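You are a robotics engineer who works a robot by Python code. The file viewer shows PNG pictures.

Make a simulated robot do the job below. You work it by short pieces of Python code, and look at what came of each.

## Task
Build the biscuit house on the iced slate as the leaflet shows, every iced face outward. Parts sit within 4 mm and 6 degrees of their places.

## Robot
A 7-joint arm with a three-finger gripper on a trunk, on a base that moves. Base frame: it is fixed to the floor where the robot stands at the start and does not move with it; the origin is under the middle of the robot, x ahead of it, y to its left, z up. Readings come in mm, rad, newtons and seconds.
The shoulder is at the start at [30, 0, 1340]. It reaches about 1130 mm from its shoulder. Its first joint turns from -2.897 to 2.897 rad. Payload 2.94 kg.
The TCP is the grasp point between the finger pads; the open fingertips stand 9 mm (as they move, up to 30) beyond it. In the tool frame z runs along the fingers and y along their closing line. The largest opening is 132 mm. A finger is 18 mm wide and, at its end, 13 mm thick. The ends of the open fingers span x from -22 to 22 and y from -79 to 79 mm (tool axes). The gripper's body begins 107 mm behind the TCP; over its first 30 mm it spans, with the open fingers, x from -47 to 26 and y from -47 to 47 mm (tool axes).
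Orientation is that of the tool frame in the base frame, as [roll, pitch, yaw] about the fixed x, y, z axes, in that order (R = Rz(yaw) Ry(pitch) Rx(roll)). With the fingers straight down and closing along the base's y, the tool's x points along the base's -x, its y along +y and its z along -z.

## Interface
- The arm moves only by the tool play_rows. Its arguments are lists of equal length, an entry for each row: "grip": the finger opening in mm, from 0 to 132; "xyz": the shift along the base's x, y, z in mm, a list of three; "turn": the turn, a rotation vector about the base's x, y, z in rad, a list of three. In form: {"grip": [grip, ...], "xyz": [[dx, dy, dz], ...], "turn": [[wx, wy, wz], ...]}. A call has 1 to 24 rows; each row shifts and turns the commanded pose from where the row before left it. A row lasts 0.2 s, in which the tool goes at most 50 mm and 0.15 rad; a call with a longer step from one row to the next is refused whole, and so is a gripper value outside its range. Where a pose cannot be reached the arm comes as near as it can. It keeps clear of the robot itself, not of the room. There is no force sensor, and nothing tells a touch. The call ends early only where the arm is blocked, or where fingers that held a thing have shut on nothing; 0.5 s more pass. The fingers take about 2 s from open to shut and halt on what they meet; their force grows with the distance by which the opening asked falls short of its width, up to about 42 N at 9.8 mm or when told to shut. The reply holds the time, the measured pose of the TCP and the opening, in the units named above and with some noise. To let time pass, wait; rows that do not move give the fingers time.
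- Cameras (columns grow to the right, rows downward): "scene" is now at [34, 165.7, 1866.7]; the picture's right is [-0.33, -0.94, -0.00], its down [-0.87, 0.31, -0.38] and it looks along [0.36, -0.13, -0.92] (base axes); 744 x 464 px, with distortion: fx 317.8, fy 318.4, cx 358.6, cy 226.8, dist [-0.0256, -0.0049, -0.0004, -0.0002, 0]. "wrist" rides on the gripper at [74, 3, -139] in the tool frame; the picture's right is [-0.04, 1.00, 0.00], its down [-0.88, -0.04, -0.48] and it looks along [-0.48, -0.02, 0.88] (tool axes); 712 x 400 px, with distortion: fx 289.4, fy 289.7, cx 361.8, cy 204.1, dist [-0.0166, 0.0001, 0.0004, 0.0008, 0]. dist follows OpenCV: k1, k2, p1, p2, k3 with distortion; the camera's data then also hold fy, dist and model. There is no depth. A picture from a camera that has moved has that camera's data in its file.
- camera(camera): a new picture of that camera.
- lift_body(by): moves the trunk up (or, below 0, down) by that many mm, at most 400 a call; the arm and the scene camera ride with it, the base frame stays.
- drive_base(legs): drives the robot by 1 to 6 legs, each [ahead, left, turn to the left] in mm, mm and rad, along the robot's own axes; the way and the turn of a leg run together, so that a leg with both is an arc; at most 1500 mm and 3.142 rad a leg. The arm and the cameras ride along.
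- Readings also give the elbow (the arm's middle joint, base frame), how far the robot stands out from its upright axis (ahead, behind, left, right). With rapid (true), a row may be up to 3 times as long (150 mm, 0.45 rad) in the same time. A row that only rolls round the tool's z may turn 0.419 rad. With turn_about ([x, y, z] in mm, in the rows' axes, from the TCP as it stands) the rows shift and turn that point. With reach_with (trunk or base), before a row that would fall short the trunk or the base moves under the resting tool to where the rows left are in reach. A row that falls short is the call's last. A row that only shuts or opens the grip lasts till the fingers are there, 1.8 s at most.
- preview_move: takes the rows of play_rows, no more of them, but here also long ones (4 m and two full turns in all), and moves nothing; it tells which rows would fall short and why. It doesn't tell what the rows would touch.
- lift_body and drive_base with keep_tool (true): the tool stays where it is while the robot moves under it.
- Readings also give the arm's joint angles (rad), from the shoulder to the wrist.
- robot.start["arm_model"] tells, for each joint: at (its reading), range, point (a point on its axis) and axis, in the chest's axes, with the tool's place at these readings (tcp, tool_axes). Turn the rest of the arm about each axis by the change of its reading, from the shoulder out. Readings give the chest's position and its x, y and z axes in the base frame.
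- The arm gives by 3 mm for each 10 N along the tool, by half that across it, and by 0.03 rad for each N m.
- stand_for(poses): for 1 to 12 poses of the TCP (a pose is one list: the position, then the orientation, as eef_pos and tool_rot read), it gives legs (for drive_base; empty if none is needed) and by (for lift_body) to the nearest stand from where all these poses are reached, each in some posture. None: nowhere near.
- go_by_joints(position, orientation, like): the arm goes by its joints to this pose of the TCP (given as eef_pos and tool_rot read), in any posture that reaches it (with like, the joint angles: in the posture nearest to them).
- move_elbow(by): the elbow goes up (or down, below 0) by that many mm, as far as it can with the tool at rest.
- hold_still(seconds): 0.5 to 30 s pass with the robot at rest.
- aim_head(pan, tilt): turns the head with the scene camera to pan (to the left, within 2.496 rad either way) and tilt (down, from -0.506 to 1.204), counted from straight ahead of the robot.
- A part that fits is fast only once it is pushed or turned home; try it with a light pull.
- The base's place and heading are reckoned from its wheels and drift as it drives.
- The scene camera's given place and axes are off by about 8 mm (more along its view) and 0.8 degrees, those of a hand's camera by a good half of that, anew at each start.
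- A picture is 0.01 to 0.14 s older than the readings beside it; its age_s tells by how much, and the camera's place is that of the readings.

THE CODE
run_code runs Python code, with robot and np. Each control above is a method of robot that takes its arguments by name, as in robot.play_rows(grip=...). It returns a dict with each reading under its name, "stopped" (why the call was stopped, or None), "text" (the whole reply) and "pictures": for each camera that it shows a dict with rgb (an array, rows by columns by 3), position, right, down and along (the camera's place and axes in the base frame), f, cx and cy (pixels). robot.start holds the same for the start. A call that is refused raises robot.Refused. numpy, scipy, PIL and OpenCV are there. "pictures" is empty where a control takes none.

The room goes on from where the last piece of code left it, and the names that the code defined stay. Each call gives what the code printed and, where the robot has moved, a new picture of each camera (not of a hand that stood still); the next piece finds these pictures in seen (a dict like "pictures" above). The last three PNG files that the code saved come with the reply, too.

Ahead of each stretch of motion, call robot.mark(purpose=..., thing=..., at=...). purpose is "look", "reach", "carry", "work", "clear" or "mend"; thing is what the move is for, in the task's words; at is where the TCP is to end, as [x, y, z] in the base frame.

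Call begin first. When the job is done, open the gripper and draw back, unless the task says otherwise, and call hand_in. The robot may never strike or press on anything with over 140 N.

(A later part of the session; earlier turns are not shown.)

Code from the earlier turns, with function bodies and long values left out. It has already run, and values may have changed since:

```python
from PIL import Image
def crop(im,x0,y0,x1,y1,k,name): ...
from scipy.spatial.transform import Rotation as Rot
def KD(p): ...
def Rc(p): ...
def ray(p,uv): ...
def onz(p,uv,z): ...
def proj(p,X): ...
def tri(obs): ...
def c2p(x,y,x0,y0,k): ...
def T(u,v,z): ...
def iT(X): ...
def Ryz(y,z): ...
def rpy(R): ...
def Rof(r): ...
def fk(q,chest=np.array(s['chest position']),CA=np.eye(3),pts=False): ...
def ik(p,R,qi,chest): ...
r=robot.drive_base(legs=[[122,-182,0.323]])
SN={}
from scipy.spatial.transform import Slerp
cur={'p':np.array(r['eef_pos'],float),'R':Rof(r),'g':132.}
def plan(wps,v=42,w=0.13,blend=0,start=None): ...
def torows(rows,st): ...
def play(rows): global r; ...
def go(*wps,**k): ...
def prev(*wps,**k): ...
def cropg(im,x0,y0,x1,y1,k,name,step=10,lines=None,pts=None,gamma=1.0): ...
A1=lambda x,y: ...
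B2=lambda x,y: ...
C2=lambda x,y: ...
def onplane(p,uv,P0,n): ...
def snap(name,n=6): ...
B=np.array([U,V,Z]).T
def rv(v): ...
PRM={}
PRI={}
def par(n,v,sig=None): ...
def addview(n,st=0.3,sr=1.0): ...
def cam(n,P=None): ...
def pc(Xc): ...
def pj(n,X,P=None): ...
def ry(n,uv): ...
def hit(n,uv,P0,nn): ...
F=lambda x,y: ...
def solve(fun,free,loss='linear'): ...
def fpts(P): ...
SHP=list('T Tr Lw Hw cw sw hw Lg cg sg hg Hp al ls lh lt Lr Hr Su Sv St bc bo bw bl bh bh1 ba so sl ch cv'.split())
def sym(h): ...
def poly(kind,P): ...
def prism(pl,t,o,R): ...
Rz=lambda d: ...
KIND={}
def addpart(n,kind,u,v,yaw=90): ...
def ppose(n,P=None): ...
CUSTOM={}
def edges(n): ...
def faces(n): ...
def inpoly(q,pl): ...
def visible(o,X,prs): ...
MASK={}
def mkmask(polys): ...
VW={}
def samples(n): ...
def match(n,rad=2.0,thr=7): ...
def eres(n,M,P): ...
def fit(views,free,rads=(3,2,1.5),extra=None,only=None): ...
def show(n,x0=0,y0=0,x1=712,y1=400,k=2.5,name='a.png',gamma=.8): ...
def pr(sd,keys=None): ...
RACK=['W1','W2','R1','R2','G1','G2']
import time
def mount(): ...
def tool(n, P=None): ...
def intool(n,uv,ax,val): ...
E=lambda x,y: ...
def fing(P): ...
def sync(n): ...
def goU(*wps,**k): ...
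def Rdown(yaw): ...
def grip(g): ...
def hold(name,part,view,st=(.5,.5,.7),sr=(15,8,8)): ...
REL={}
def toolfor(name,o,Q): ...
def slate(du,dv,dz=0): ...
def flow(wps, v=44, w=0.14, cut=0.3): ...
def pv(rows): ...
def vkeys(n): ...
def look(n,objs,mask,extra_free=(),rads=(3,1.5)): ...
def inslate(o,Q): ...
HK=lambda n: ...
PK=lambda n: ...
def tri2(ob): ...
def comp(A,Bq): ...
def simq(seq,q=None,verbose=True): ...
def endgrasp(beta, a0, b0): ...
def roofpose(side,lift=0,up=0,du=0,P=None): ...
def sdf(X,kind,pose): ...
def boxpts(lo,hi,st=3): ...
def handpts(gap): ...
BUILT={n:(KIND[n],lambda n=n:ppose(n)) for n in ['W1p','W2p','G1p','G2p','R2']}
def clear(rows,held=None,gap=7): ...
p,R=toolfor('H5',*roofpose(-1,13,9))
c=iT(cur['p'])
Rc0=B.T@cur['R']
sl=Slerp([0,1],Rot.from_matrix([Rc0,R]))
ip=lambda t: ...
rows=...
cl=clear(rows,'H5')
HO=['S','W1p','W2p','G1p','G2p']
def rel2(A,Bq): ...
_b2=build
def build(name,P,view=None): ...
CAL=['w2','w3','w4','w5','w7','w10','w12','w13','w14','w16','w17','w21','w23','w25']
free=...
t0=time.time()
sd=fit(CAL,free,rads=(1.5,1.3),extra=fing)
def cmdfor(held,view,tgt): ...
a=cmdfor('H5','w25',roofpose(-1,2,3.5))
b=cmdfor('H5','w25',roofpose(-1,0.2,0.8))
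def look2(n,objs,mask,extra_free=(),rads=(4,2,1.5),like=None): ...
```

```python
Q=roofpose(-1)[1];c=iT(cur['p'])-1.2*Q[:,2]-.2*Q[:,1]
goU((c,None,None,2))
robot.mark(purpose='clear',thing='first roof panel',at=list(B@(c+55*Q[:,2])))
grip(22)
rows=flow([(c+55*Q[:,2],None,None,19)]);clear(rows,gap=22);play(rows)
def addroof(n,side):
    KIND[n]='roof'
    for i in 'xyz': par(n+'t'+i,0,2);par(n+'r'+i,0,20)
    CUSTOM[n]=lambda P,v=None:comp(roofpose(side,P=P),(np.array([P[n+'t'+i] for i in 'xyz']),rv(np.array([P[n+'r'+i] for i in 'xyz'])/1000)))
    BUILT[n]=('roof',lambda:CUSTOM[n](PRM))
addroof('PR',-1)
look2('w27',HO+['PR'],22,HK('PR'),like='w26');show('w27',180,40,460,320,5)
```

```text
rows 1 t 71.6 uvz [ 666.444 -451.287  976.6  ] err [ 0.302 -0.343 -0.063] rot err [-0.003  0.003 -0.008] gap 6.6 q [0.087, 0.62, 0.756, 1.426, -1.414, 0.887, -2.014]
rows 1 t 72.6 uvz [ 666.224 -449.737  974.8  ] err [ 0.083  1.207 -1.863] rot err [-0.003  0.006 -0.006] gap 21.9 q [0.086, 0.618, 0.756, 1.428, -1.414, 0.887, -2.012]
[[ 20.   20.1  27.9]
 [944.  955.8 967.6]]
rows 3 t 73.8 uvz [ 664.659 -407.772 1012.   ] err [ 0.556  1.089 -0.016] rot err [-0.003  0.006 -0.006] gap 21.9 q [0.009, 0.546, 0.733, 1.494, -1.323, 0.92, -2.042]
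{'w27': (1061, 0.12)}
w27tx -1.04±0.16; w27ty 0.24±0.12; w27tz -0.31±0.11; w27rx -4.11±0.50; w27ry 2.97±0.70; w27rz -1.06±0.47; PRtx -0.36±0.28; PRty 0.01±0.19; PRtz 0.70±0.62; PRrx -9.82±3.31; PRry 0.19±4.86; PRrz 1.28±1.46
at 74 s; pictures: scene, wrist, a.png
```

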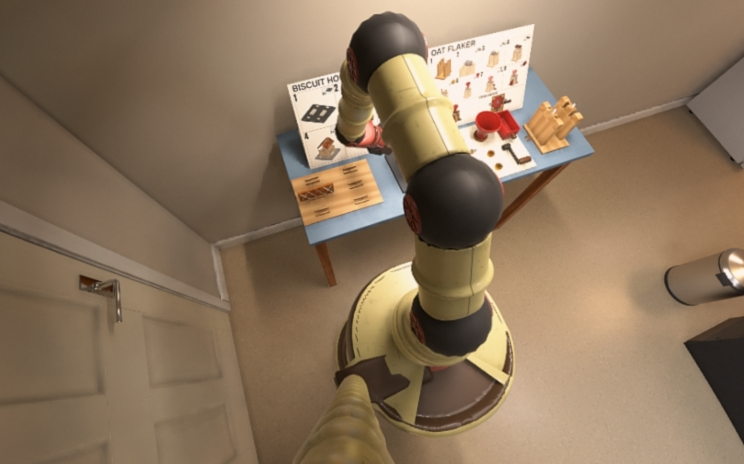

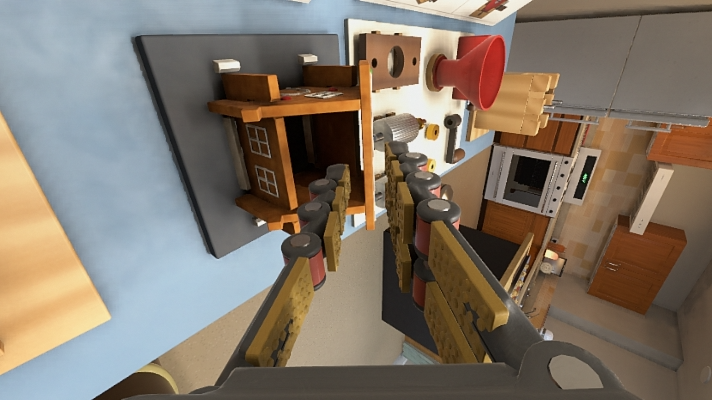

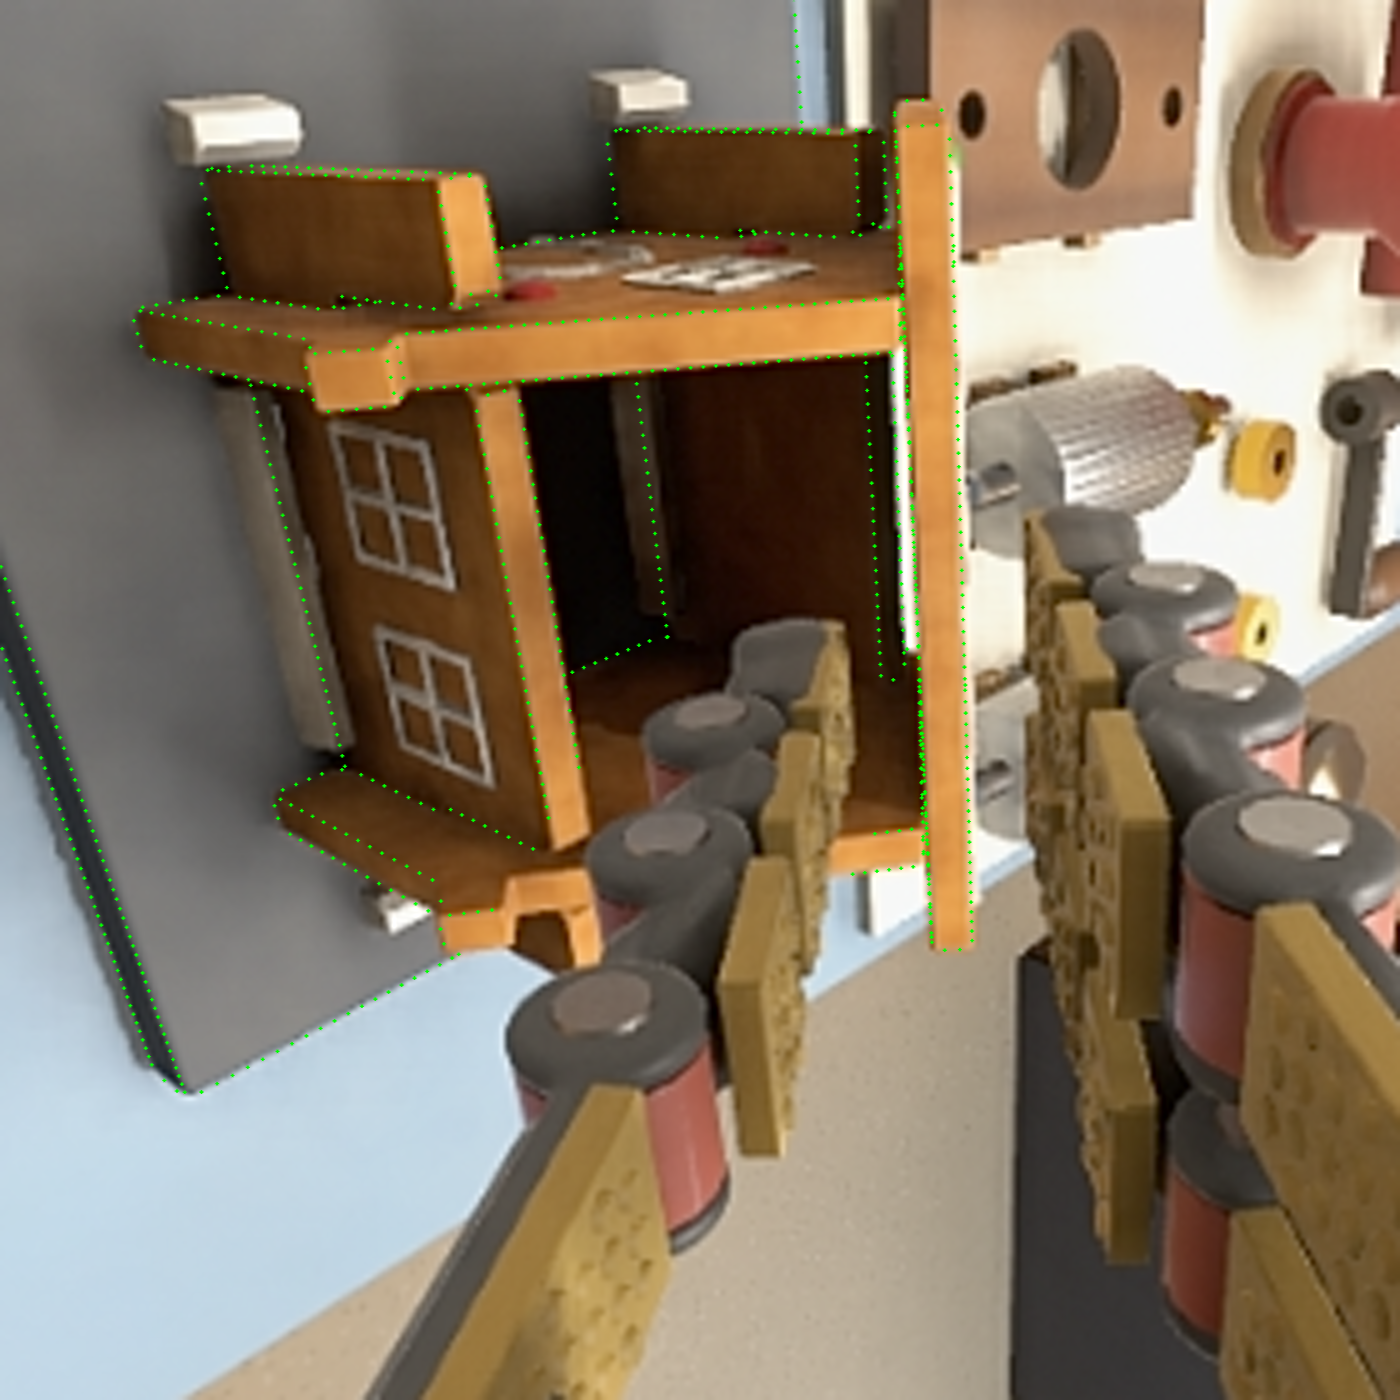

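```python
eg=endgrasp(52,10.7,29.5)
gp,gR=comp(ppose('R2'),eg);pre=gp-26*gR[:,2]+[0,0,6]
c=iT(cur['p']);sl=Slerp([0,1],Rot.from_matrix([B.T@cur['R'],gR]));ip=lambda t:sl(t).as_matrix()
rows=flow([([660,-270,1010],ip(.5),None),(pre+[0,-12,22],ip(.97),None),(pre,gR,None,18)],w=.145);pv(rows);cl=clear(rows,gap=22)
simq([(B.T@p,B.T@R) for p,R,g in rows[1::2]])
pp,pR=comp(roofpose(1,0,0,-.8),eg)
for gap in (7,22):
    X=handpts(gap)@pR.T+pp;print(gap,{n:round(sdf(X,k,f()).min(),1) for n,(k,f) in BUILT.items()})
```

```text
17 every row is in reach
[[ 37.   45.   52.9  61.5  67.5  77.1  84.4  94.3  93.2  90.   76.7  64.3  53.1  42.7  31.5  18.7   7.9]
 [972.8 972.4 972.2 972.2 972.3 972.5 973.  972.8 968.7 963.4 955.7 948.2 941.1 934.4 927.9 917.7 903. ]]
   [ 663. -374. 1012.] [ 0.02  0.59  0.64  1.45 -0.96  0.89 -2.21] 0.0 cam [ 754. -301. 1118.] wrist [ 697. -204. 1215.]
   [ 662. -340. 1011.] [ 0.04  0.62  0.57  1.4  -0.62  0.93 -2.34] 0.0 cam [ 765. -307. 1126.] wrist [ 731. -218. 1240.]
   [ 661. -305. 1011.] [ 0.08  0.65  0.52  1.36 -0.32  0.97 -2.42] 0.0 cam [ 767. -316. 1126.] wrist [ 752. -242. 1255.]
   [ 660. -272. 1009.] [ 0.13  0.67  0.5   1.33 -0.05  1.01 -2.47] 0.0 cam [ 760. -325. 1118.] wrist [ 760. -273. 1258.]
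   [ 661. -247.  997.] [ 0.19  0.7   0.51  1.32  0.21  1.03 -2.52] 0.0 cam [ 745. -339. 1093.] wrist [ 755. -312. 1239.]
   [ 662. -223.  984.] [ 0.25  0.73  0.54  1.31  0.46  1.04 -2.58] 0.0 cam [ 722. -347. 1061.] wrist [ 736. -348. 1209.]
   [ 663. -200.  971.] [ 0.3   0.75  0.59  1.33  0.73  1.04 -2.65] 0.0 cam [ 693. -345. 1024.] wrist [ 705. -374. 1170.]
   [ 664. -178.  953.] [ 0.34  0.78  0.65  1.33  0.97  1.06 -2.73] 0.0 cam [ 666. -333.  985.] wrist [ 670. -384. 1125.]
7 {'W1p': np.float64(10.3), 'W2p': np.float64(31.5), 'G1p': np.float64(74.3), 'G2p': np.float64(2.7), 'R2': np.float64(271.1), 'PR': np.float64(9.5)}
22 {'W1p': np.float64(10.4), 'W2p': np.float64(25.0), 'G1p': np.float64(75.4), 'G2p': np.float64(2.6), 'R2': np.float64(267.1), 'PR': np.float64(12.9)}
at 74 s; pictures: scene, wrist
```

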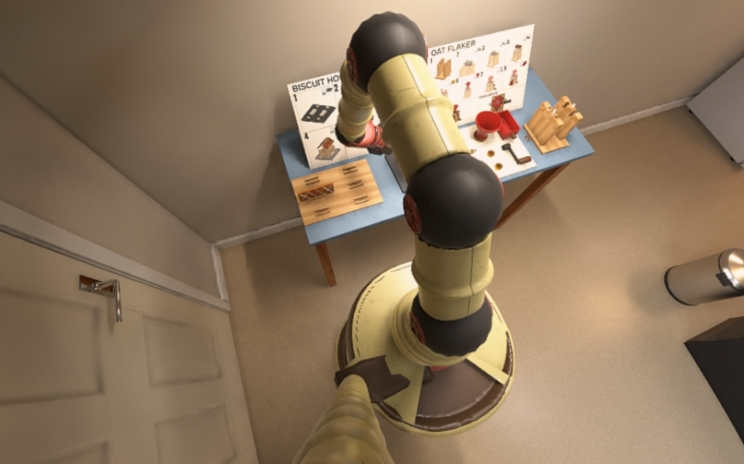

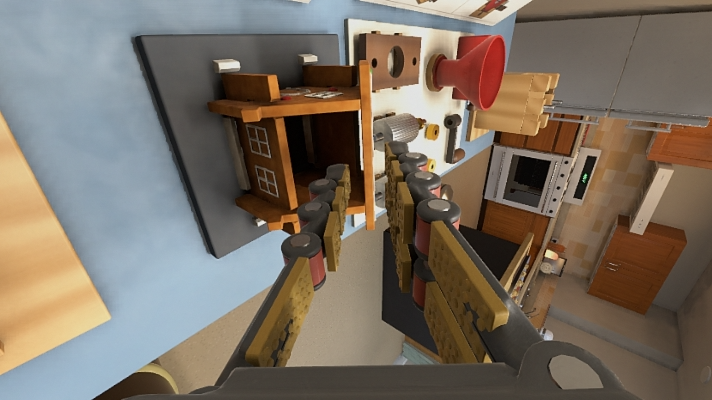

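```python
pre=gp-14*gR[:,2]+[0.5,0,14]
rows=flow([([660,-255,1012],ip(.5),None),(pre+[0,-10,42],ip(.98),None),(pre,gR,None,18)],w=.145);pv(rows);cl=clear(rows,gap=22)
R2b=BUILT.pop('R2');cl2=clear(rows+[(B@gp,B@gR,22)],gap=22)
assert cl[:,0].min()>5 and cl2[:,0].min()>25
robot.mark(purpose='reach',thing='second roof panel',at=list(B@gp))
play(rows)
look2('w28',['R2'],22);show('w28');print(tool('w28'),pre,gR)
```

```text
18 every row is in reach
[[ 37.8  46.1  56.2  64.3  73.3  84.6  94.7  95.5  92.6  81.   70.7  61.8  54.7  46.6  36.6  24.5  11.7   7.1]
 [973.1 972.9 972.9 973.  973.4 973.9 974.7 975.1 972.9 969.9 964.7 959.8 955.2 951.1 947.  937.2 920.7 903.6]]
[[ 37.8  46.1  56.2  64.3  73.3  84.6  94.7  95.5  95.6  95.6  96.1  97.5  92.1  81.2  72.2  62.8  49.9  36.6  28.2]
 [973.1 972.9 972.9 973.  973.4 973.9 974.7 975.1 972.9 969.9 964.7 959.8 955.2 951.1 947.  937.2 920.7 903.6 881. ]]
rows 18 t 78.0 uvz [ 663.929 -160.038  938.4  ] err [-0.516  0.243 -0.435] rot err [ 0.005 -0.001  0.001] gap 21.9 q [0.314, 0.803, 0.646, 1.358, 1.059, 1.047, -2.779]
{'w28': (93, 0.22)}
w28tx 0.29±0.36; w28ty 0.85±0.49; w28tz 0.54±0.69; w28rx -0.81±2.34; w28ry -1.37±1.75; w28rz 0.24±1.91
(array([ 663.777, -159.888,  938.32 ]), array([[-0.003, -1.   ,  0.008],
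       [-0.611,  0.008,  0.792],
       [-0.792, -0.003, -0.611]])) [ 664.445 -160.281  938.835] [[-0.004 -1.     0.007]
 [-0.616  0.008  0.788]
 [-0.788 -0.001 -0.616]]
at 78 s; pictures: scene, wrist, a.png
```

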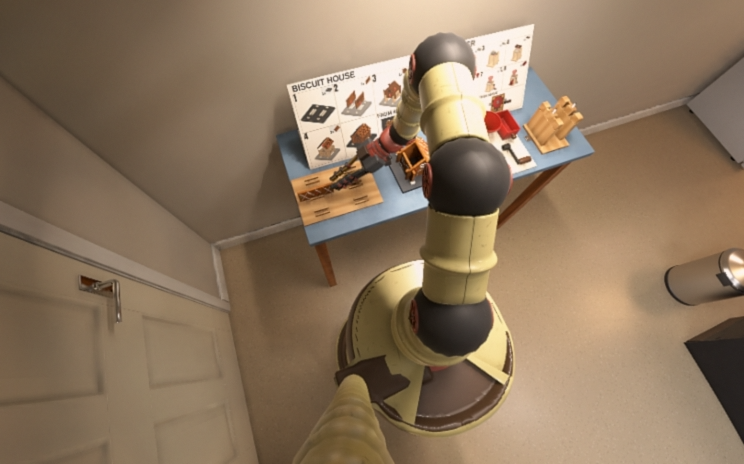

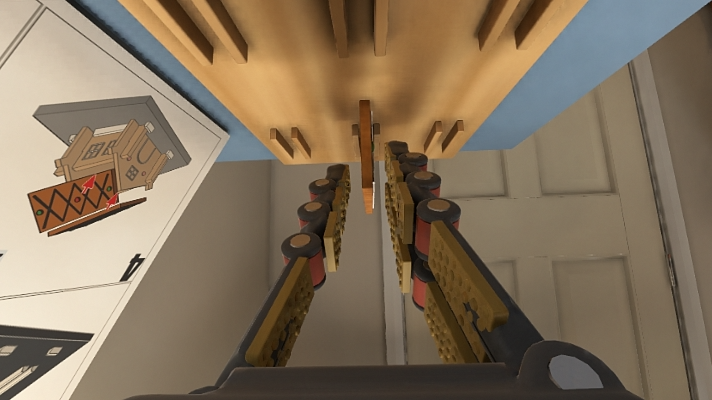

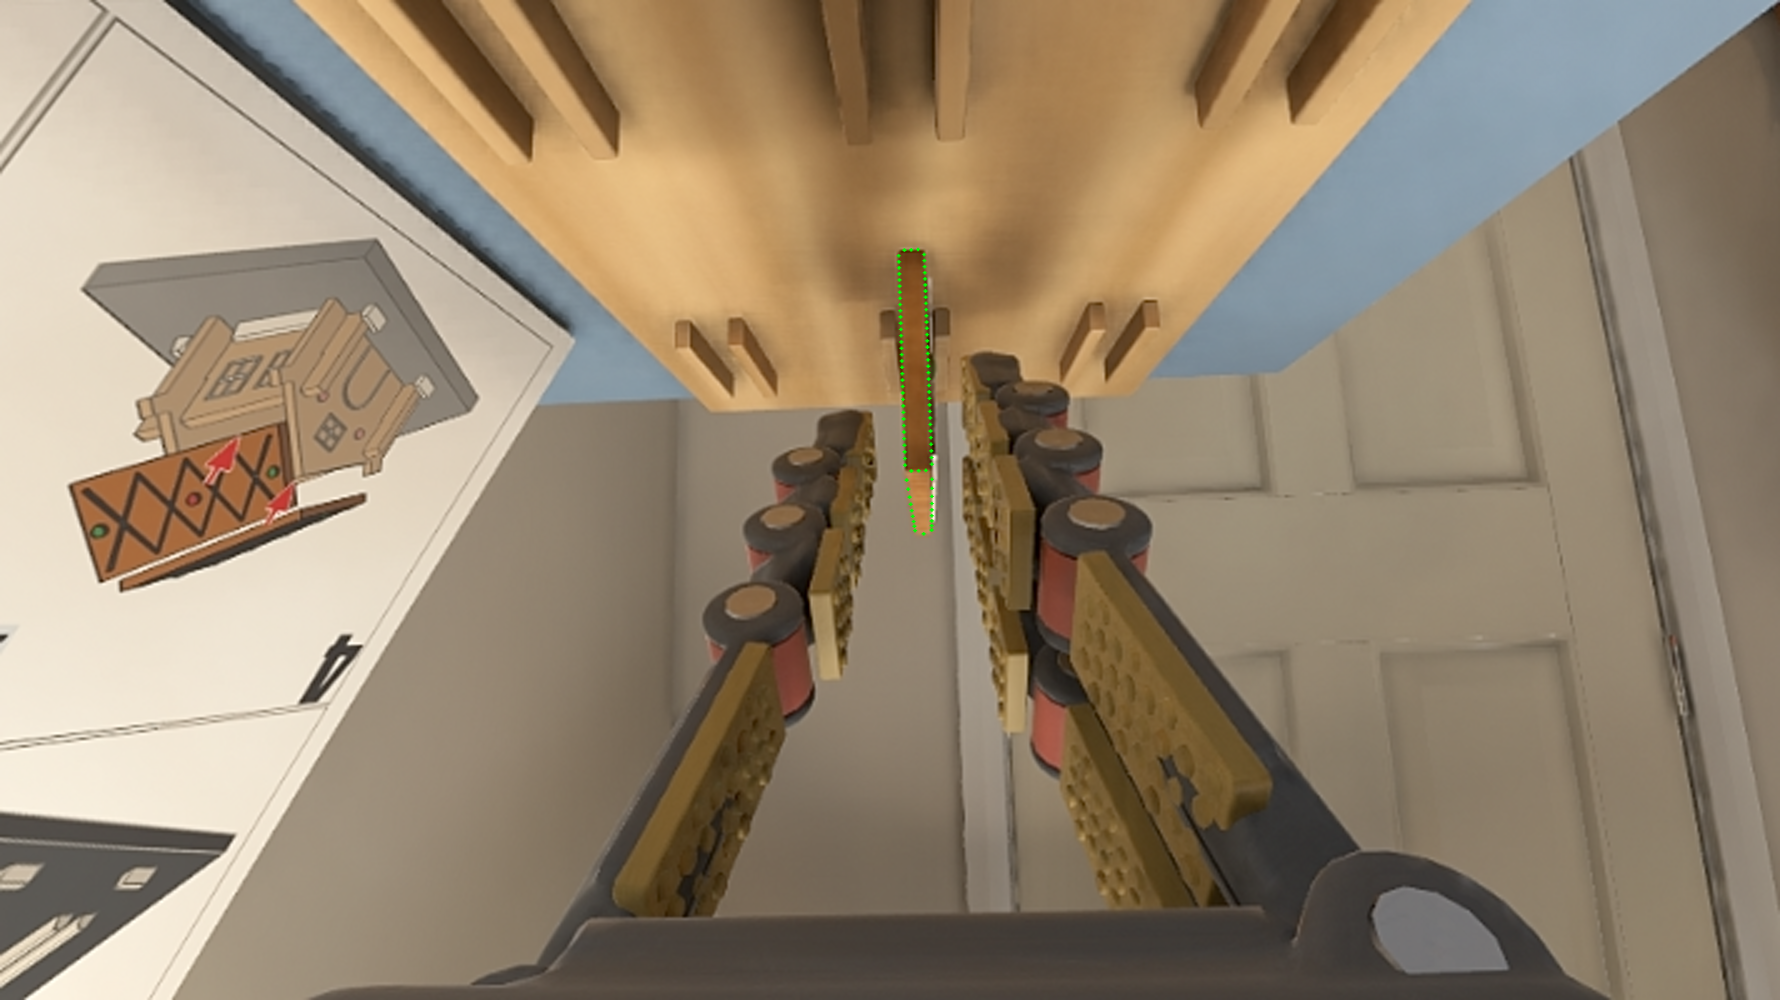

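```python
goU((gp+[.9,-.2,.4],gR,None,9))
look2('w29',['R2'],22,like='w28');p,R=tool('w29');o,Q=ppose('R2');tip=Q.T@(p+28*R[:,2]-o);print('a0,t,b0',tip[0]+PRM['Lr'],tip[1],PRM['Hr']-tip[2])
assert 9.3<tip[0]+PRM['Lr']<12 and abs(tip[1])<1.5
grip(1);snap('w30')
hold('H6','R2','w29',st=(1,1,1),sr=(25,15,25));addview('w30',1.5,3);VW['w30']=(['H6'],MASK[7]);print(REL['H6'](PRM))
Image.fromarray(np.concatenate([cropg(SN[n]['rgb'],320,100,420,290,8,None,gamma=.6) for n in('w29','w30')],1)).save('a.png')
```

```text
rows 3 t 79.1 uvz [ 664.29  -147.927  915.   ] err [-0.654  1.522 -1.616] rot err [ 0.003 -0.001  0.001] gap 21.9 q [0.297, 0.843, 0.656, 1.328, 1.087, 1.03, -2.796]
{'w29': (91, 0.19)}
w29tx 0.05±0.36; w29ty 0.79±0.46; w29tz -0.90±0.63; w29rx -0.14±2.40; w29ry -1.34±2.00; w29rz -0.22±1.74
a0,t,b0 10.745473937399211 0.19707186696348084 29.54749848945709
rows 1 t 80.5 uvz [ 664.322 -147.832  915.4  ] err [-0.623  1.617 -1.216] rot err [0.003 0.002 0.003] gap 6.9 q [0.295, 0.843, 0.656, 1.328, 1.086, 1.031, -2.794]
(array([-7.721, -0.144, 87.189]), array([[-0.612, -0.002, -0.791],
       [-0.   ,  1.   , -0.002],
       [ 0.791, -0.001, -0.612]]))
at 81 s; pictures: scene, wrist, a.png
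```

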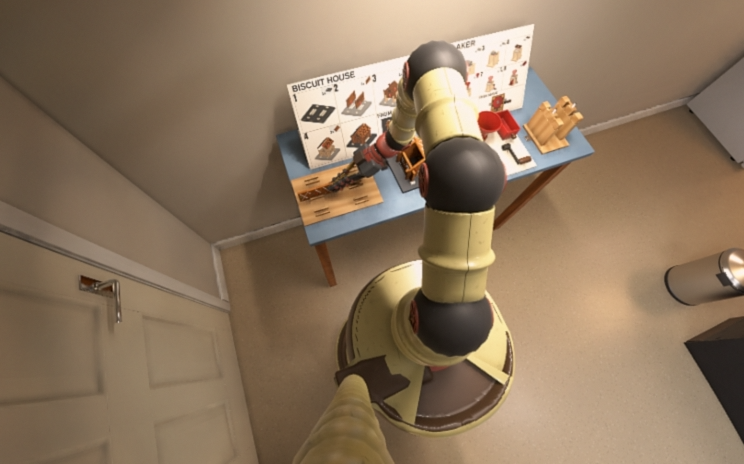

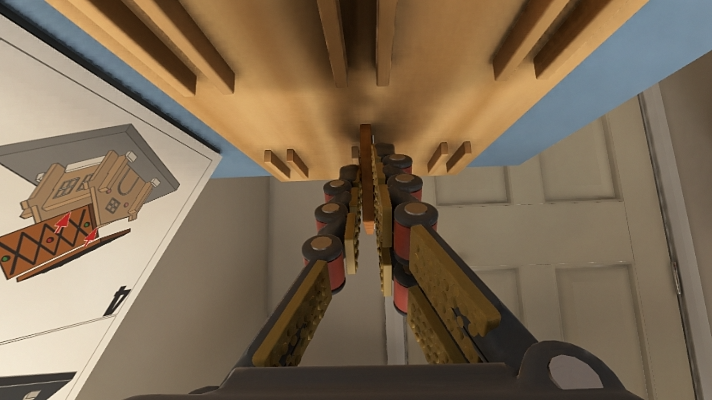

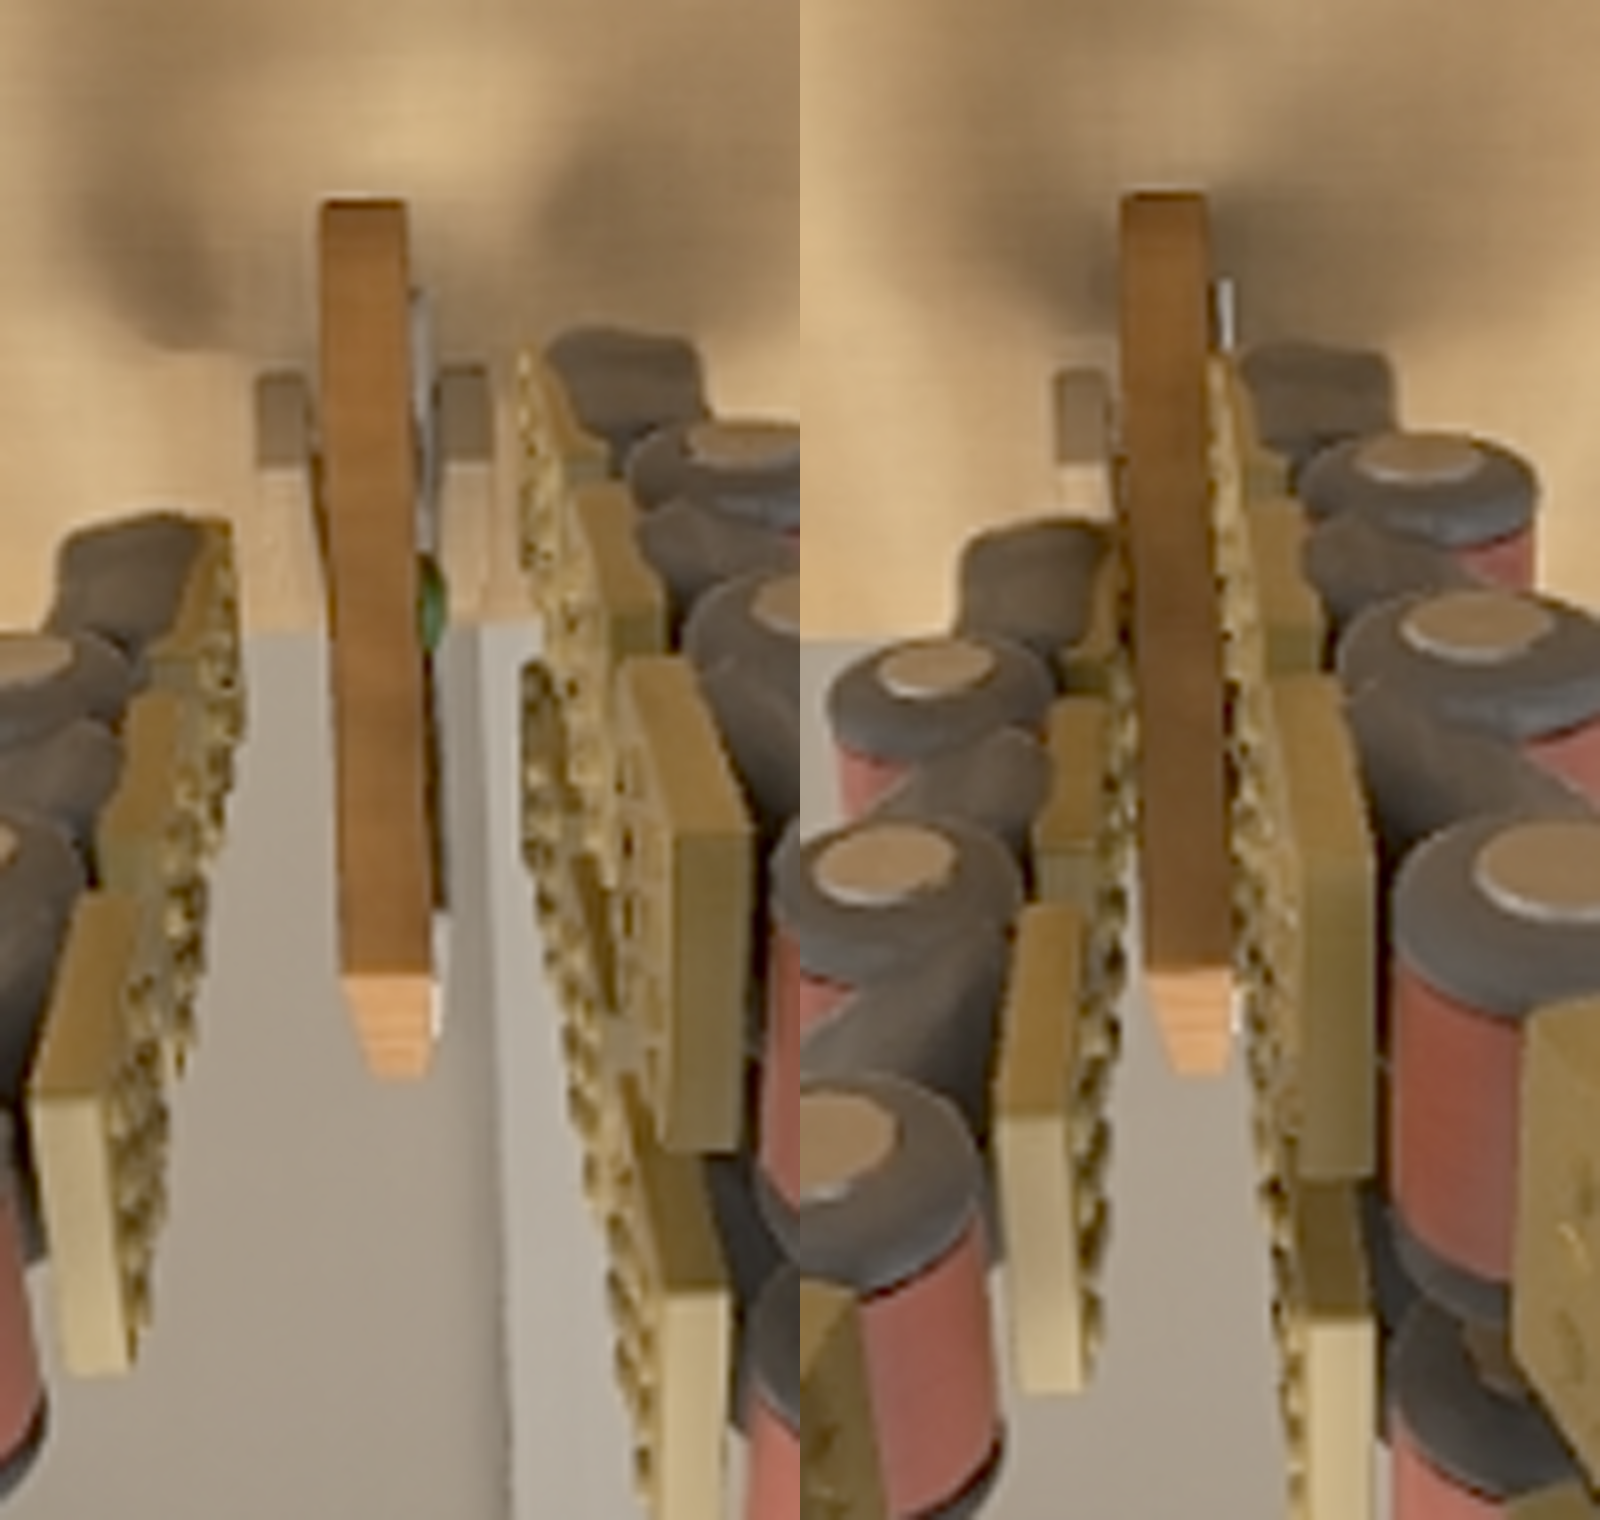

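```python
sd=fit(['w30'],HK('H6'),rads=(2,1.5));pr(sd);h0=np.array([PRM[k] for k in HK('H6')])
p,R=toolfor('H6',*roofpose(1,16,9,-5));print(p,R)
c=iT(cur['p']);sl=Slerp([0,1],Rot.from_matrix([B.T@cur['R'],R]));ip=lambda t:sl(t).as_matrix()
rows=flow([(c+[0,0,45],None,None,15),(c+[-12,-30,95],ip(.15),None,35),(p+[0,55,32],ip(.92),None,35),(p+[0,10,12],R,None,25),(p,R,None,12)],w=.125);pv(rows);cl=clear(rows,'H6')
assert cl[:,0].min()>5 and cl[:,2].min()>7
robot.mark(purpose='carry',thing='second roof panel',at=list(B@toolfor('H6',*roofpose(1))[0]))
play(rows[:2]);snap('w31');addview('w31');VW['w31']=(['H6'],MASK[7]);sd=fit(['w31'],HK('H6'),rads=(3,1.5));pr(sd)
h1=np.array([PRM[k] for k in HK('H6')]);print(h1-h0)
Image.fromarray(np.concatenate([cropg(SN[n]['rgb'],320,100,420,290,8,None,gamma=.6) for n in('w30','w31')],1)).save('a.png')
```

```text
{'w30': (85, 0.24)}
H6tx 0.47±0.25; H6ty 0.10±0.05; H6tz -0.14±0.55; H6rx 2.55±3.48; H6ry 1.23±4.24; H6rz -4.48±2.43
[ 585.928 -436.143  982.114] [[-0.64  -0.031  0.768]
 [ 0.578  0.64   0.507]
 [-0.507  0.768 -0.392]]
19 every row is in reach
[[ 32.6  43.5  53.6  59.2  65.4  51.6  38.4  37.4  42.6  55.5  59.1  61.3  61.7  55.9  55.3  49.   30.6  12.5   6.7]
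 [888.8 903.7 919.5 939.3 961.2 975.4 968.7 963.2 958.9 956.  954.4 954.2 954.8 956.7 960.1 962.4 957.  949.5 940.6]
 [ 89.1  97.6 106.6 117.1 127.9 133.6 132.1 129.6 126.9 124.2 121.6 114.3  99.8  86.9  75.8  60.   38.4  21.4  11.5]
 [875.7 890.6 907.  926.8 948.4 962.4 966.5 967.6 968.8 970.2 971.6 973.1 974.6 976.2 977.7 975.8 967.4 958.1 948.9]]
rows 2 t 81.4 uvz [ 664.227 -147.8    945.2  ] err [-0.718  1.649 -1.159] rot err [0.003 0.002 0.003] gap 6.9 q [0.293, 0.778, 0.654, 1.368, 1.073, 1.04, -2.768]
{'w31': (81, 0.23)}
H6tx 0.63±0.27; H6ty 0.08±0.05; H6tz -0.49±0.56; H6rx 4.08±3.80; H6ry 0.58±4.11; H6rz -6.54±2.66
[ 0.161 -0.018 -0.353  1.533 -0.653 -2.059]
at 81 s; pictures: scene, wrist, a.png
```

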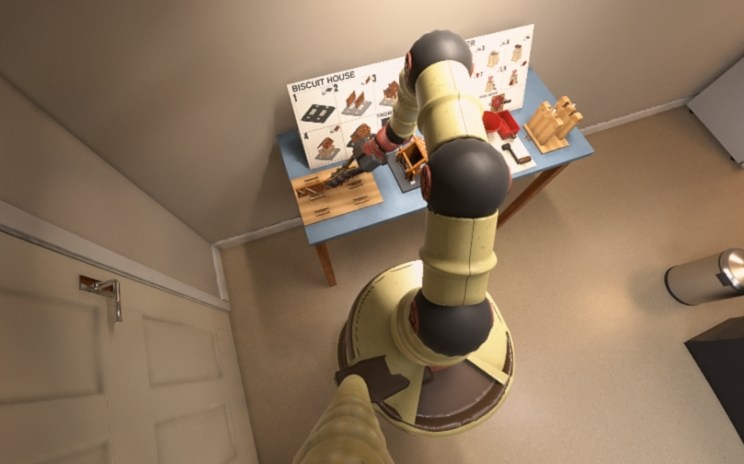

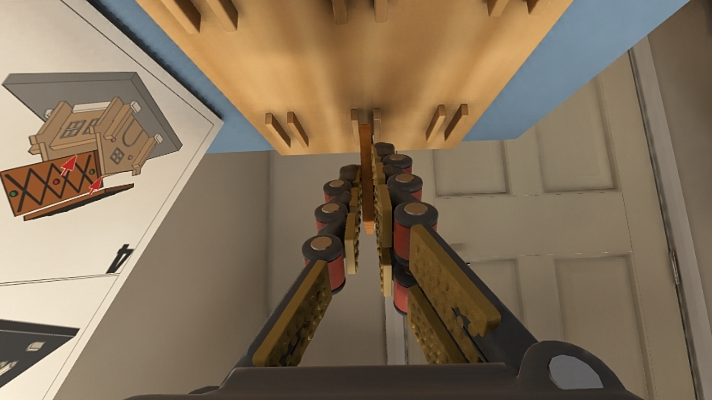

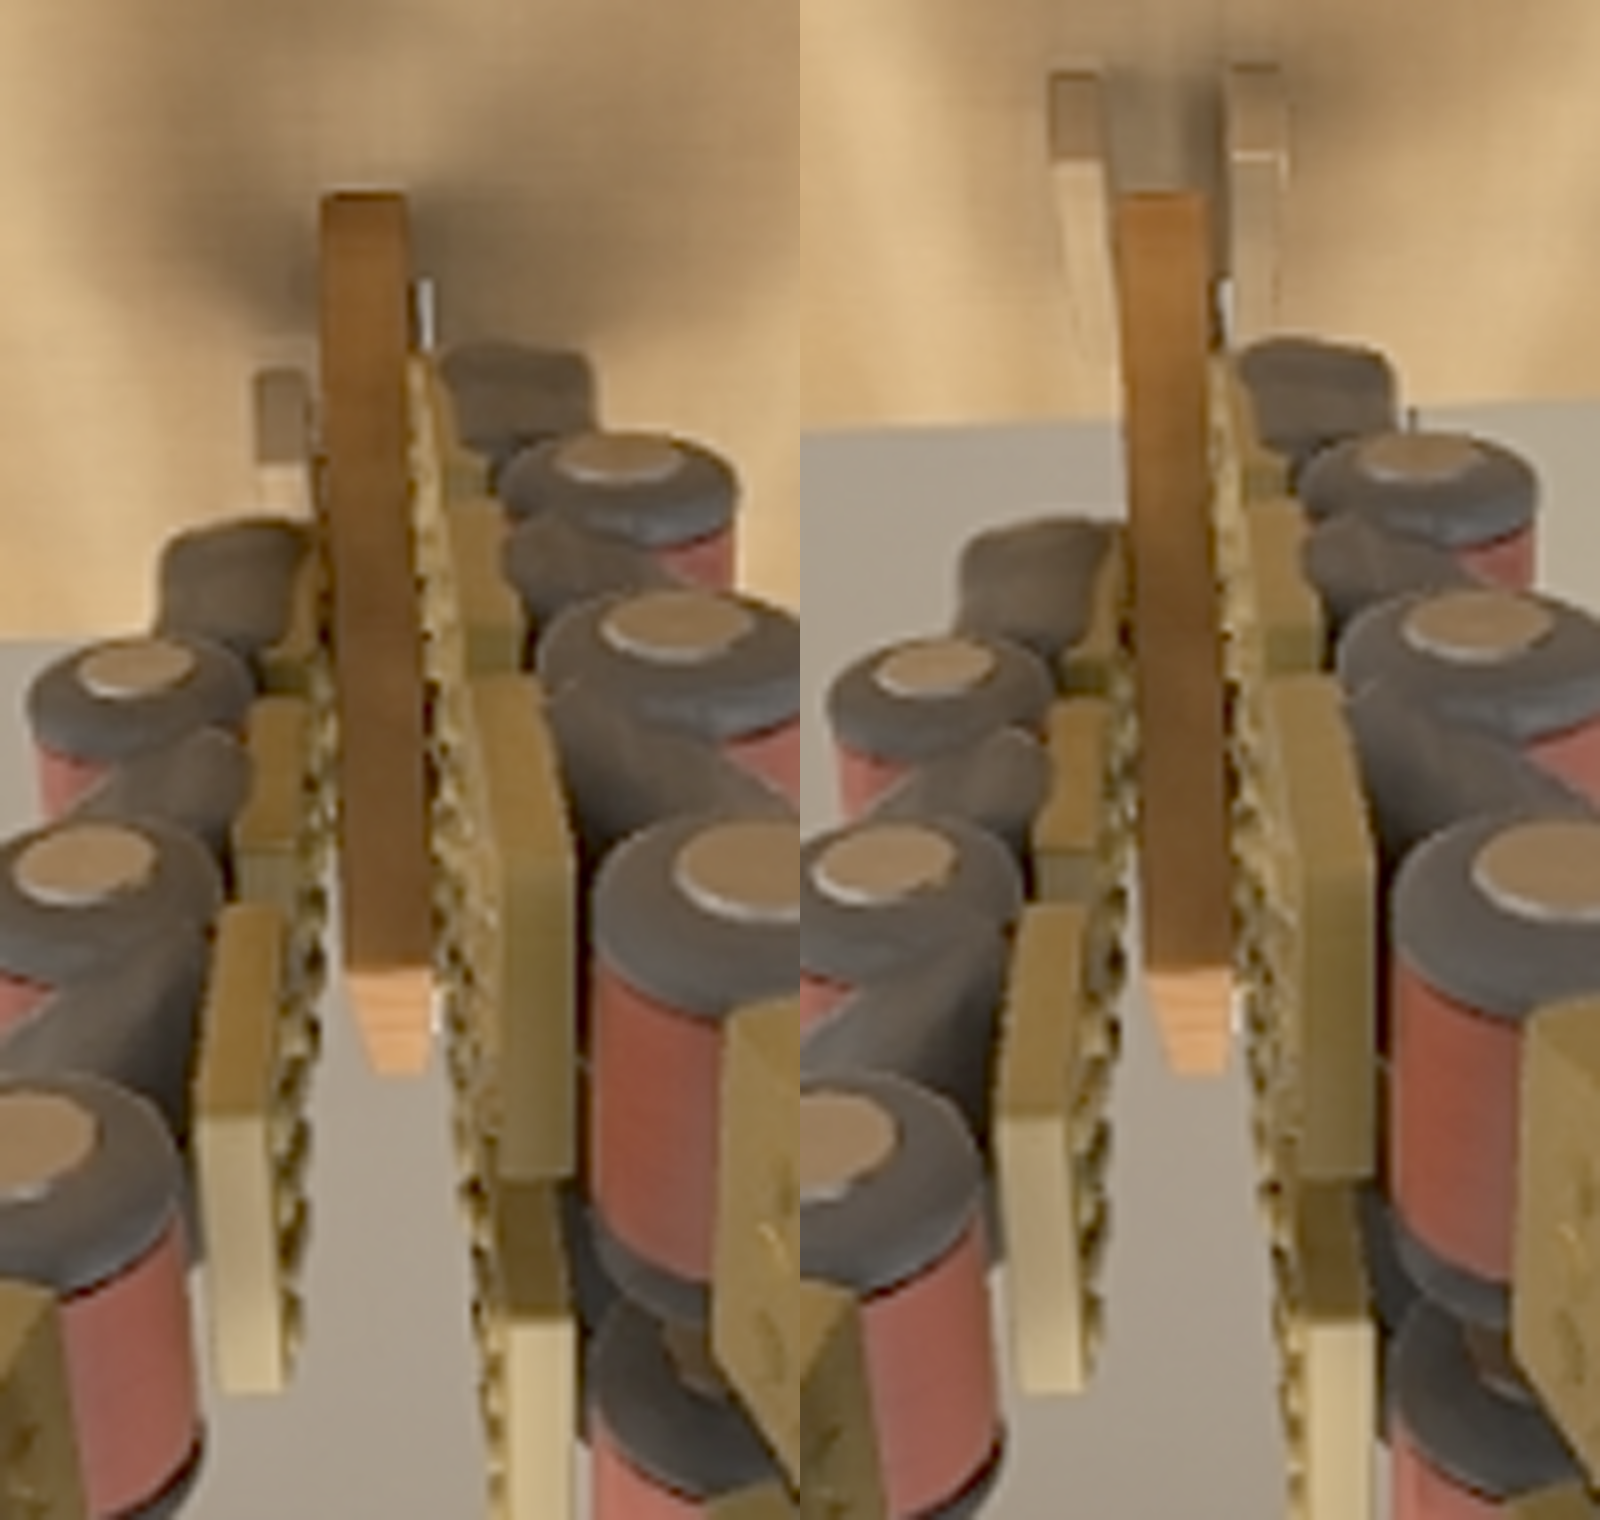

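```python
play(rows[2:])
look2('w32',HO+['PR','H6'],7,rads=(5,3,2))
sd=fit(['w32'],vkeys('w32')+HK('H6')+HK('PR'),rads=(2,1.5));pr(sd)
print(rel2(CUSTOM['H6'](PRM,'w32'),roofpose(1)));show('w32',150,10,450,290,5,gamma=.6)
Image.fromarray(np.concatenate([cropg(SN[n]['rgb'],320,100,420,290,8,None,gamma=.6) for n in('w31','w32')],1)).save('b.png')
```

```text
rows 17 t 85.8 uvz [ 586.077 -435.574  980.1  ] err [ 0.149  0.569 -2.014] rot err [ 0.001  0.002 -0.003] gap 6.9 q [0.967, 0.712, 0.733, 1.611, 1.56, 1.168, -2.065]
{'w32': (815, 0.23)}
w32tx 1.58±0.26; w32ty -0.73±0.18; w32tz -0.09±0.13; w32rx 0.36±0.85; w32ry -5.46±1.30; w32rz -2.03±0.47
{'w32': (769, 0.19)}
w32tx 1.62±0.27; w32ty -0.56±0.22; w32tz -0.29±0.13; w32rx 0.72±0.97; w32ry -5.12±1.31; w32rz -1.70±0.48; H6tx 0.47±0.25; H6ty 0.07±0.05; H6tz -0.08±0.52; H6rx 7.24±3.36; H6ry -4.39±4.12; H6rz 0.19±2.14; PRtx -3.90±1.55; PRty -0.13±0.27; PRtz -1.91±1.15; PRrx -0.05±4.94; PRry 3.97±17.12; PRrz 5.98±4.48
(array([-4.41 , 14.604,  7.283]), array([ 0.013, -0.36 , -0.889]))
at 86 s; pictures: scene, wrist, a.png, b.png
```

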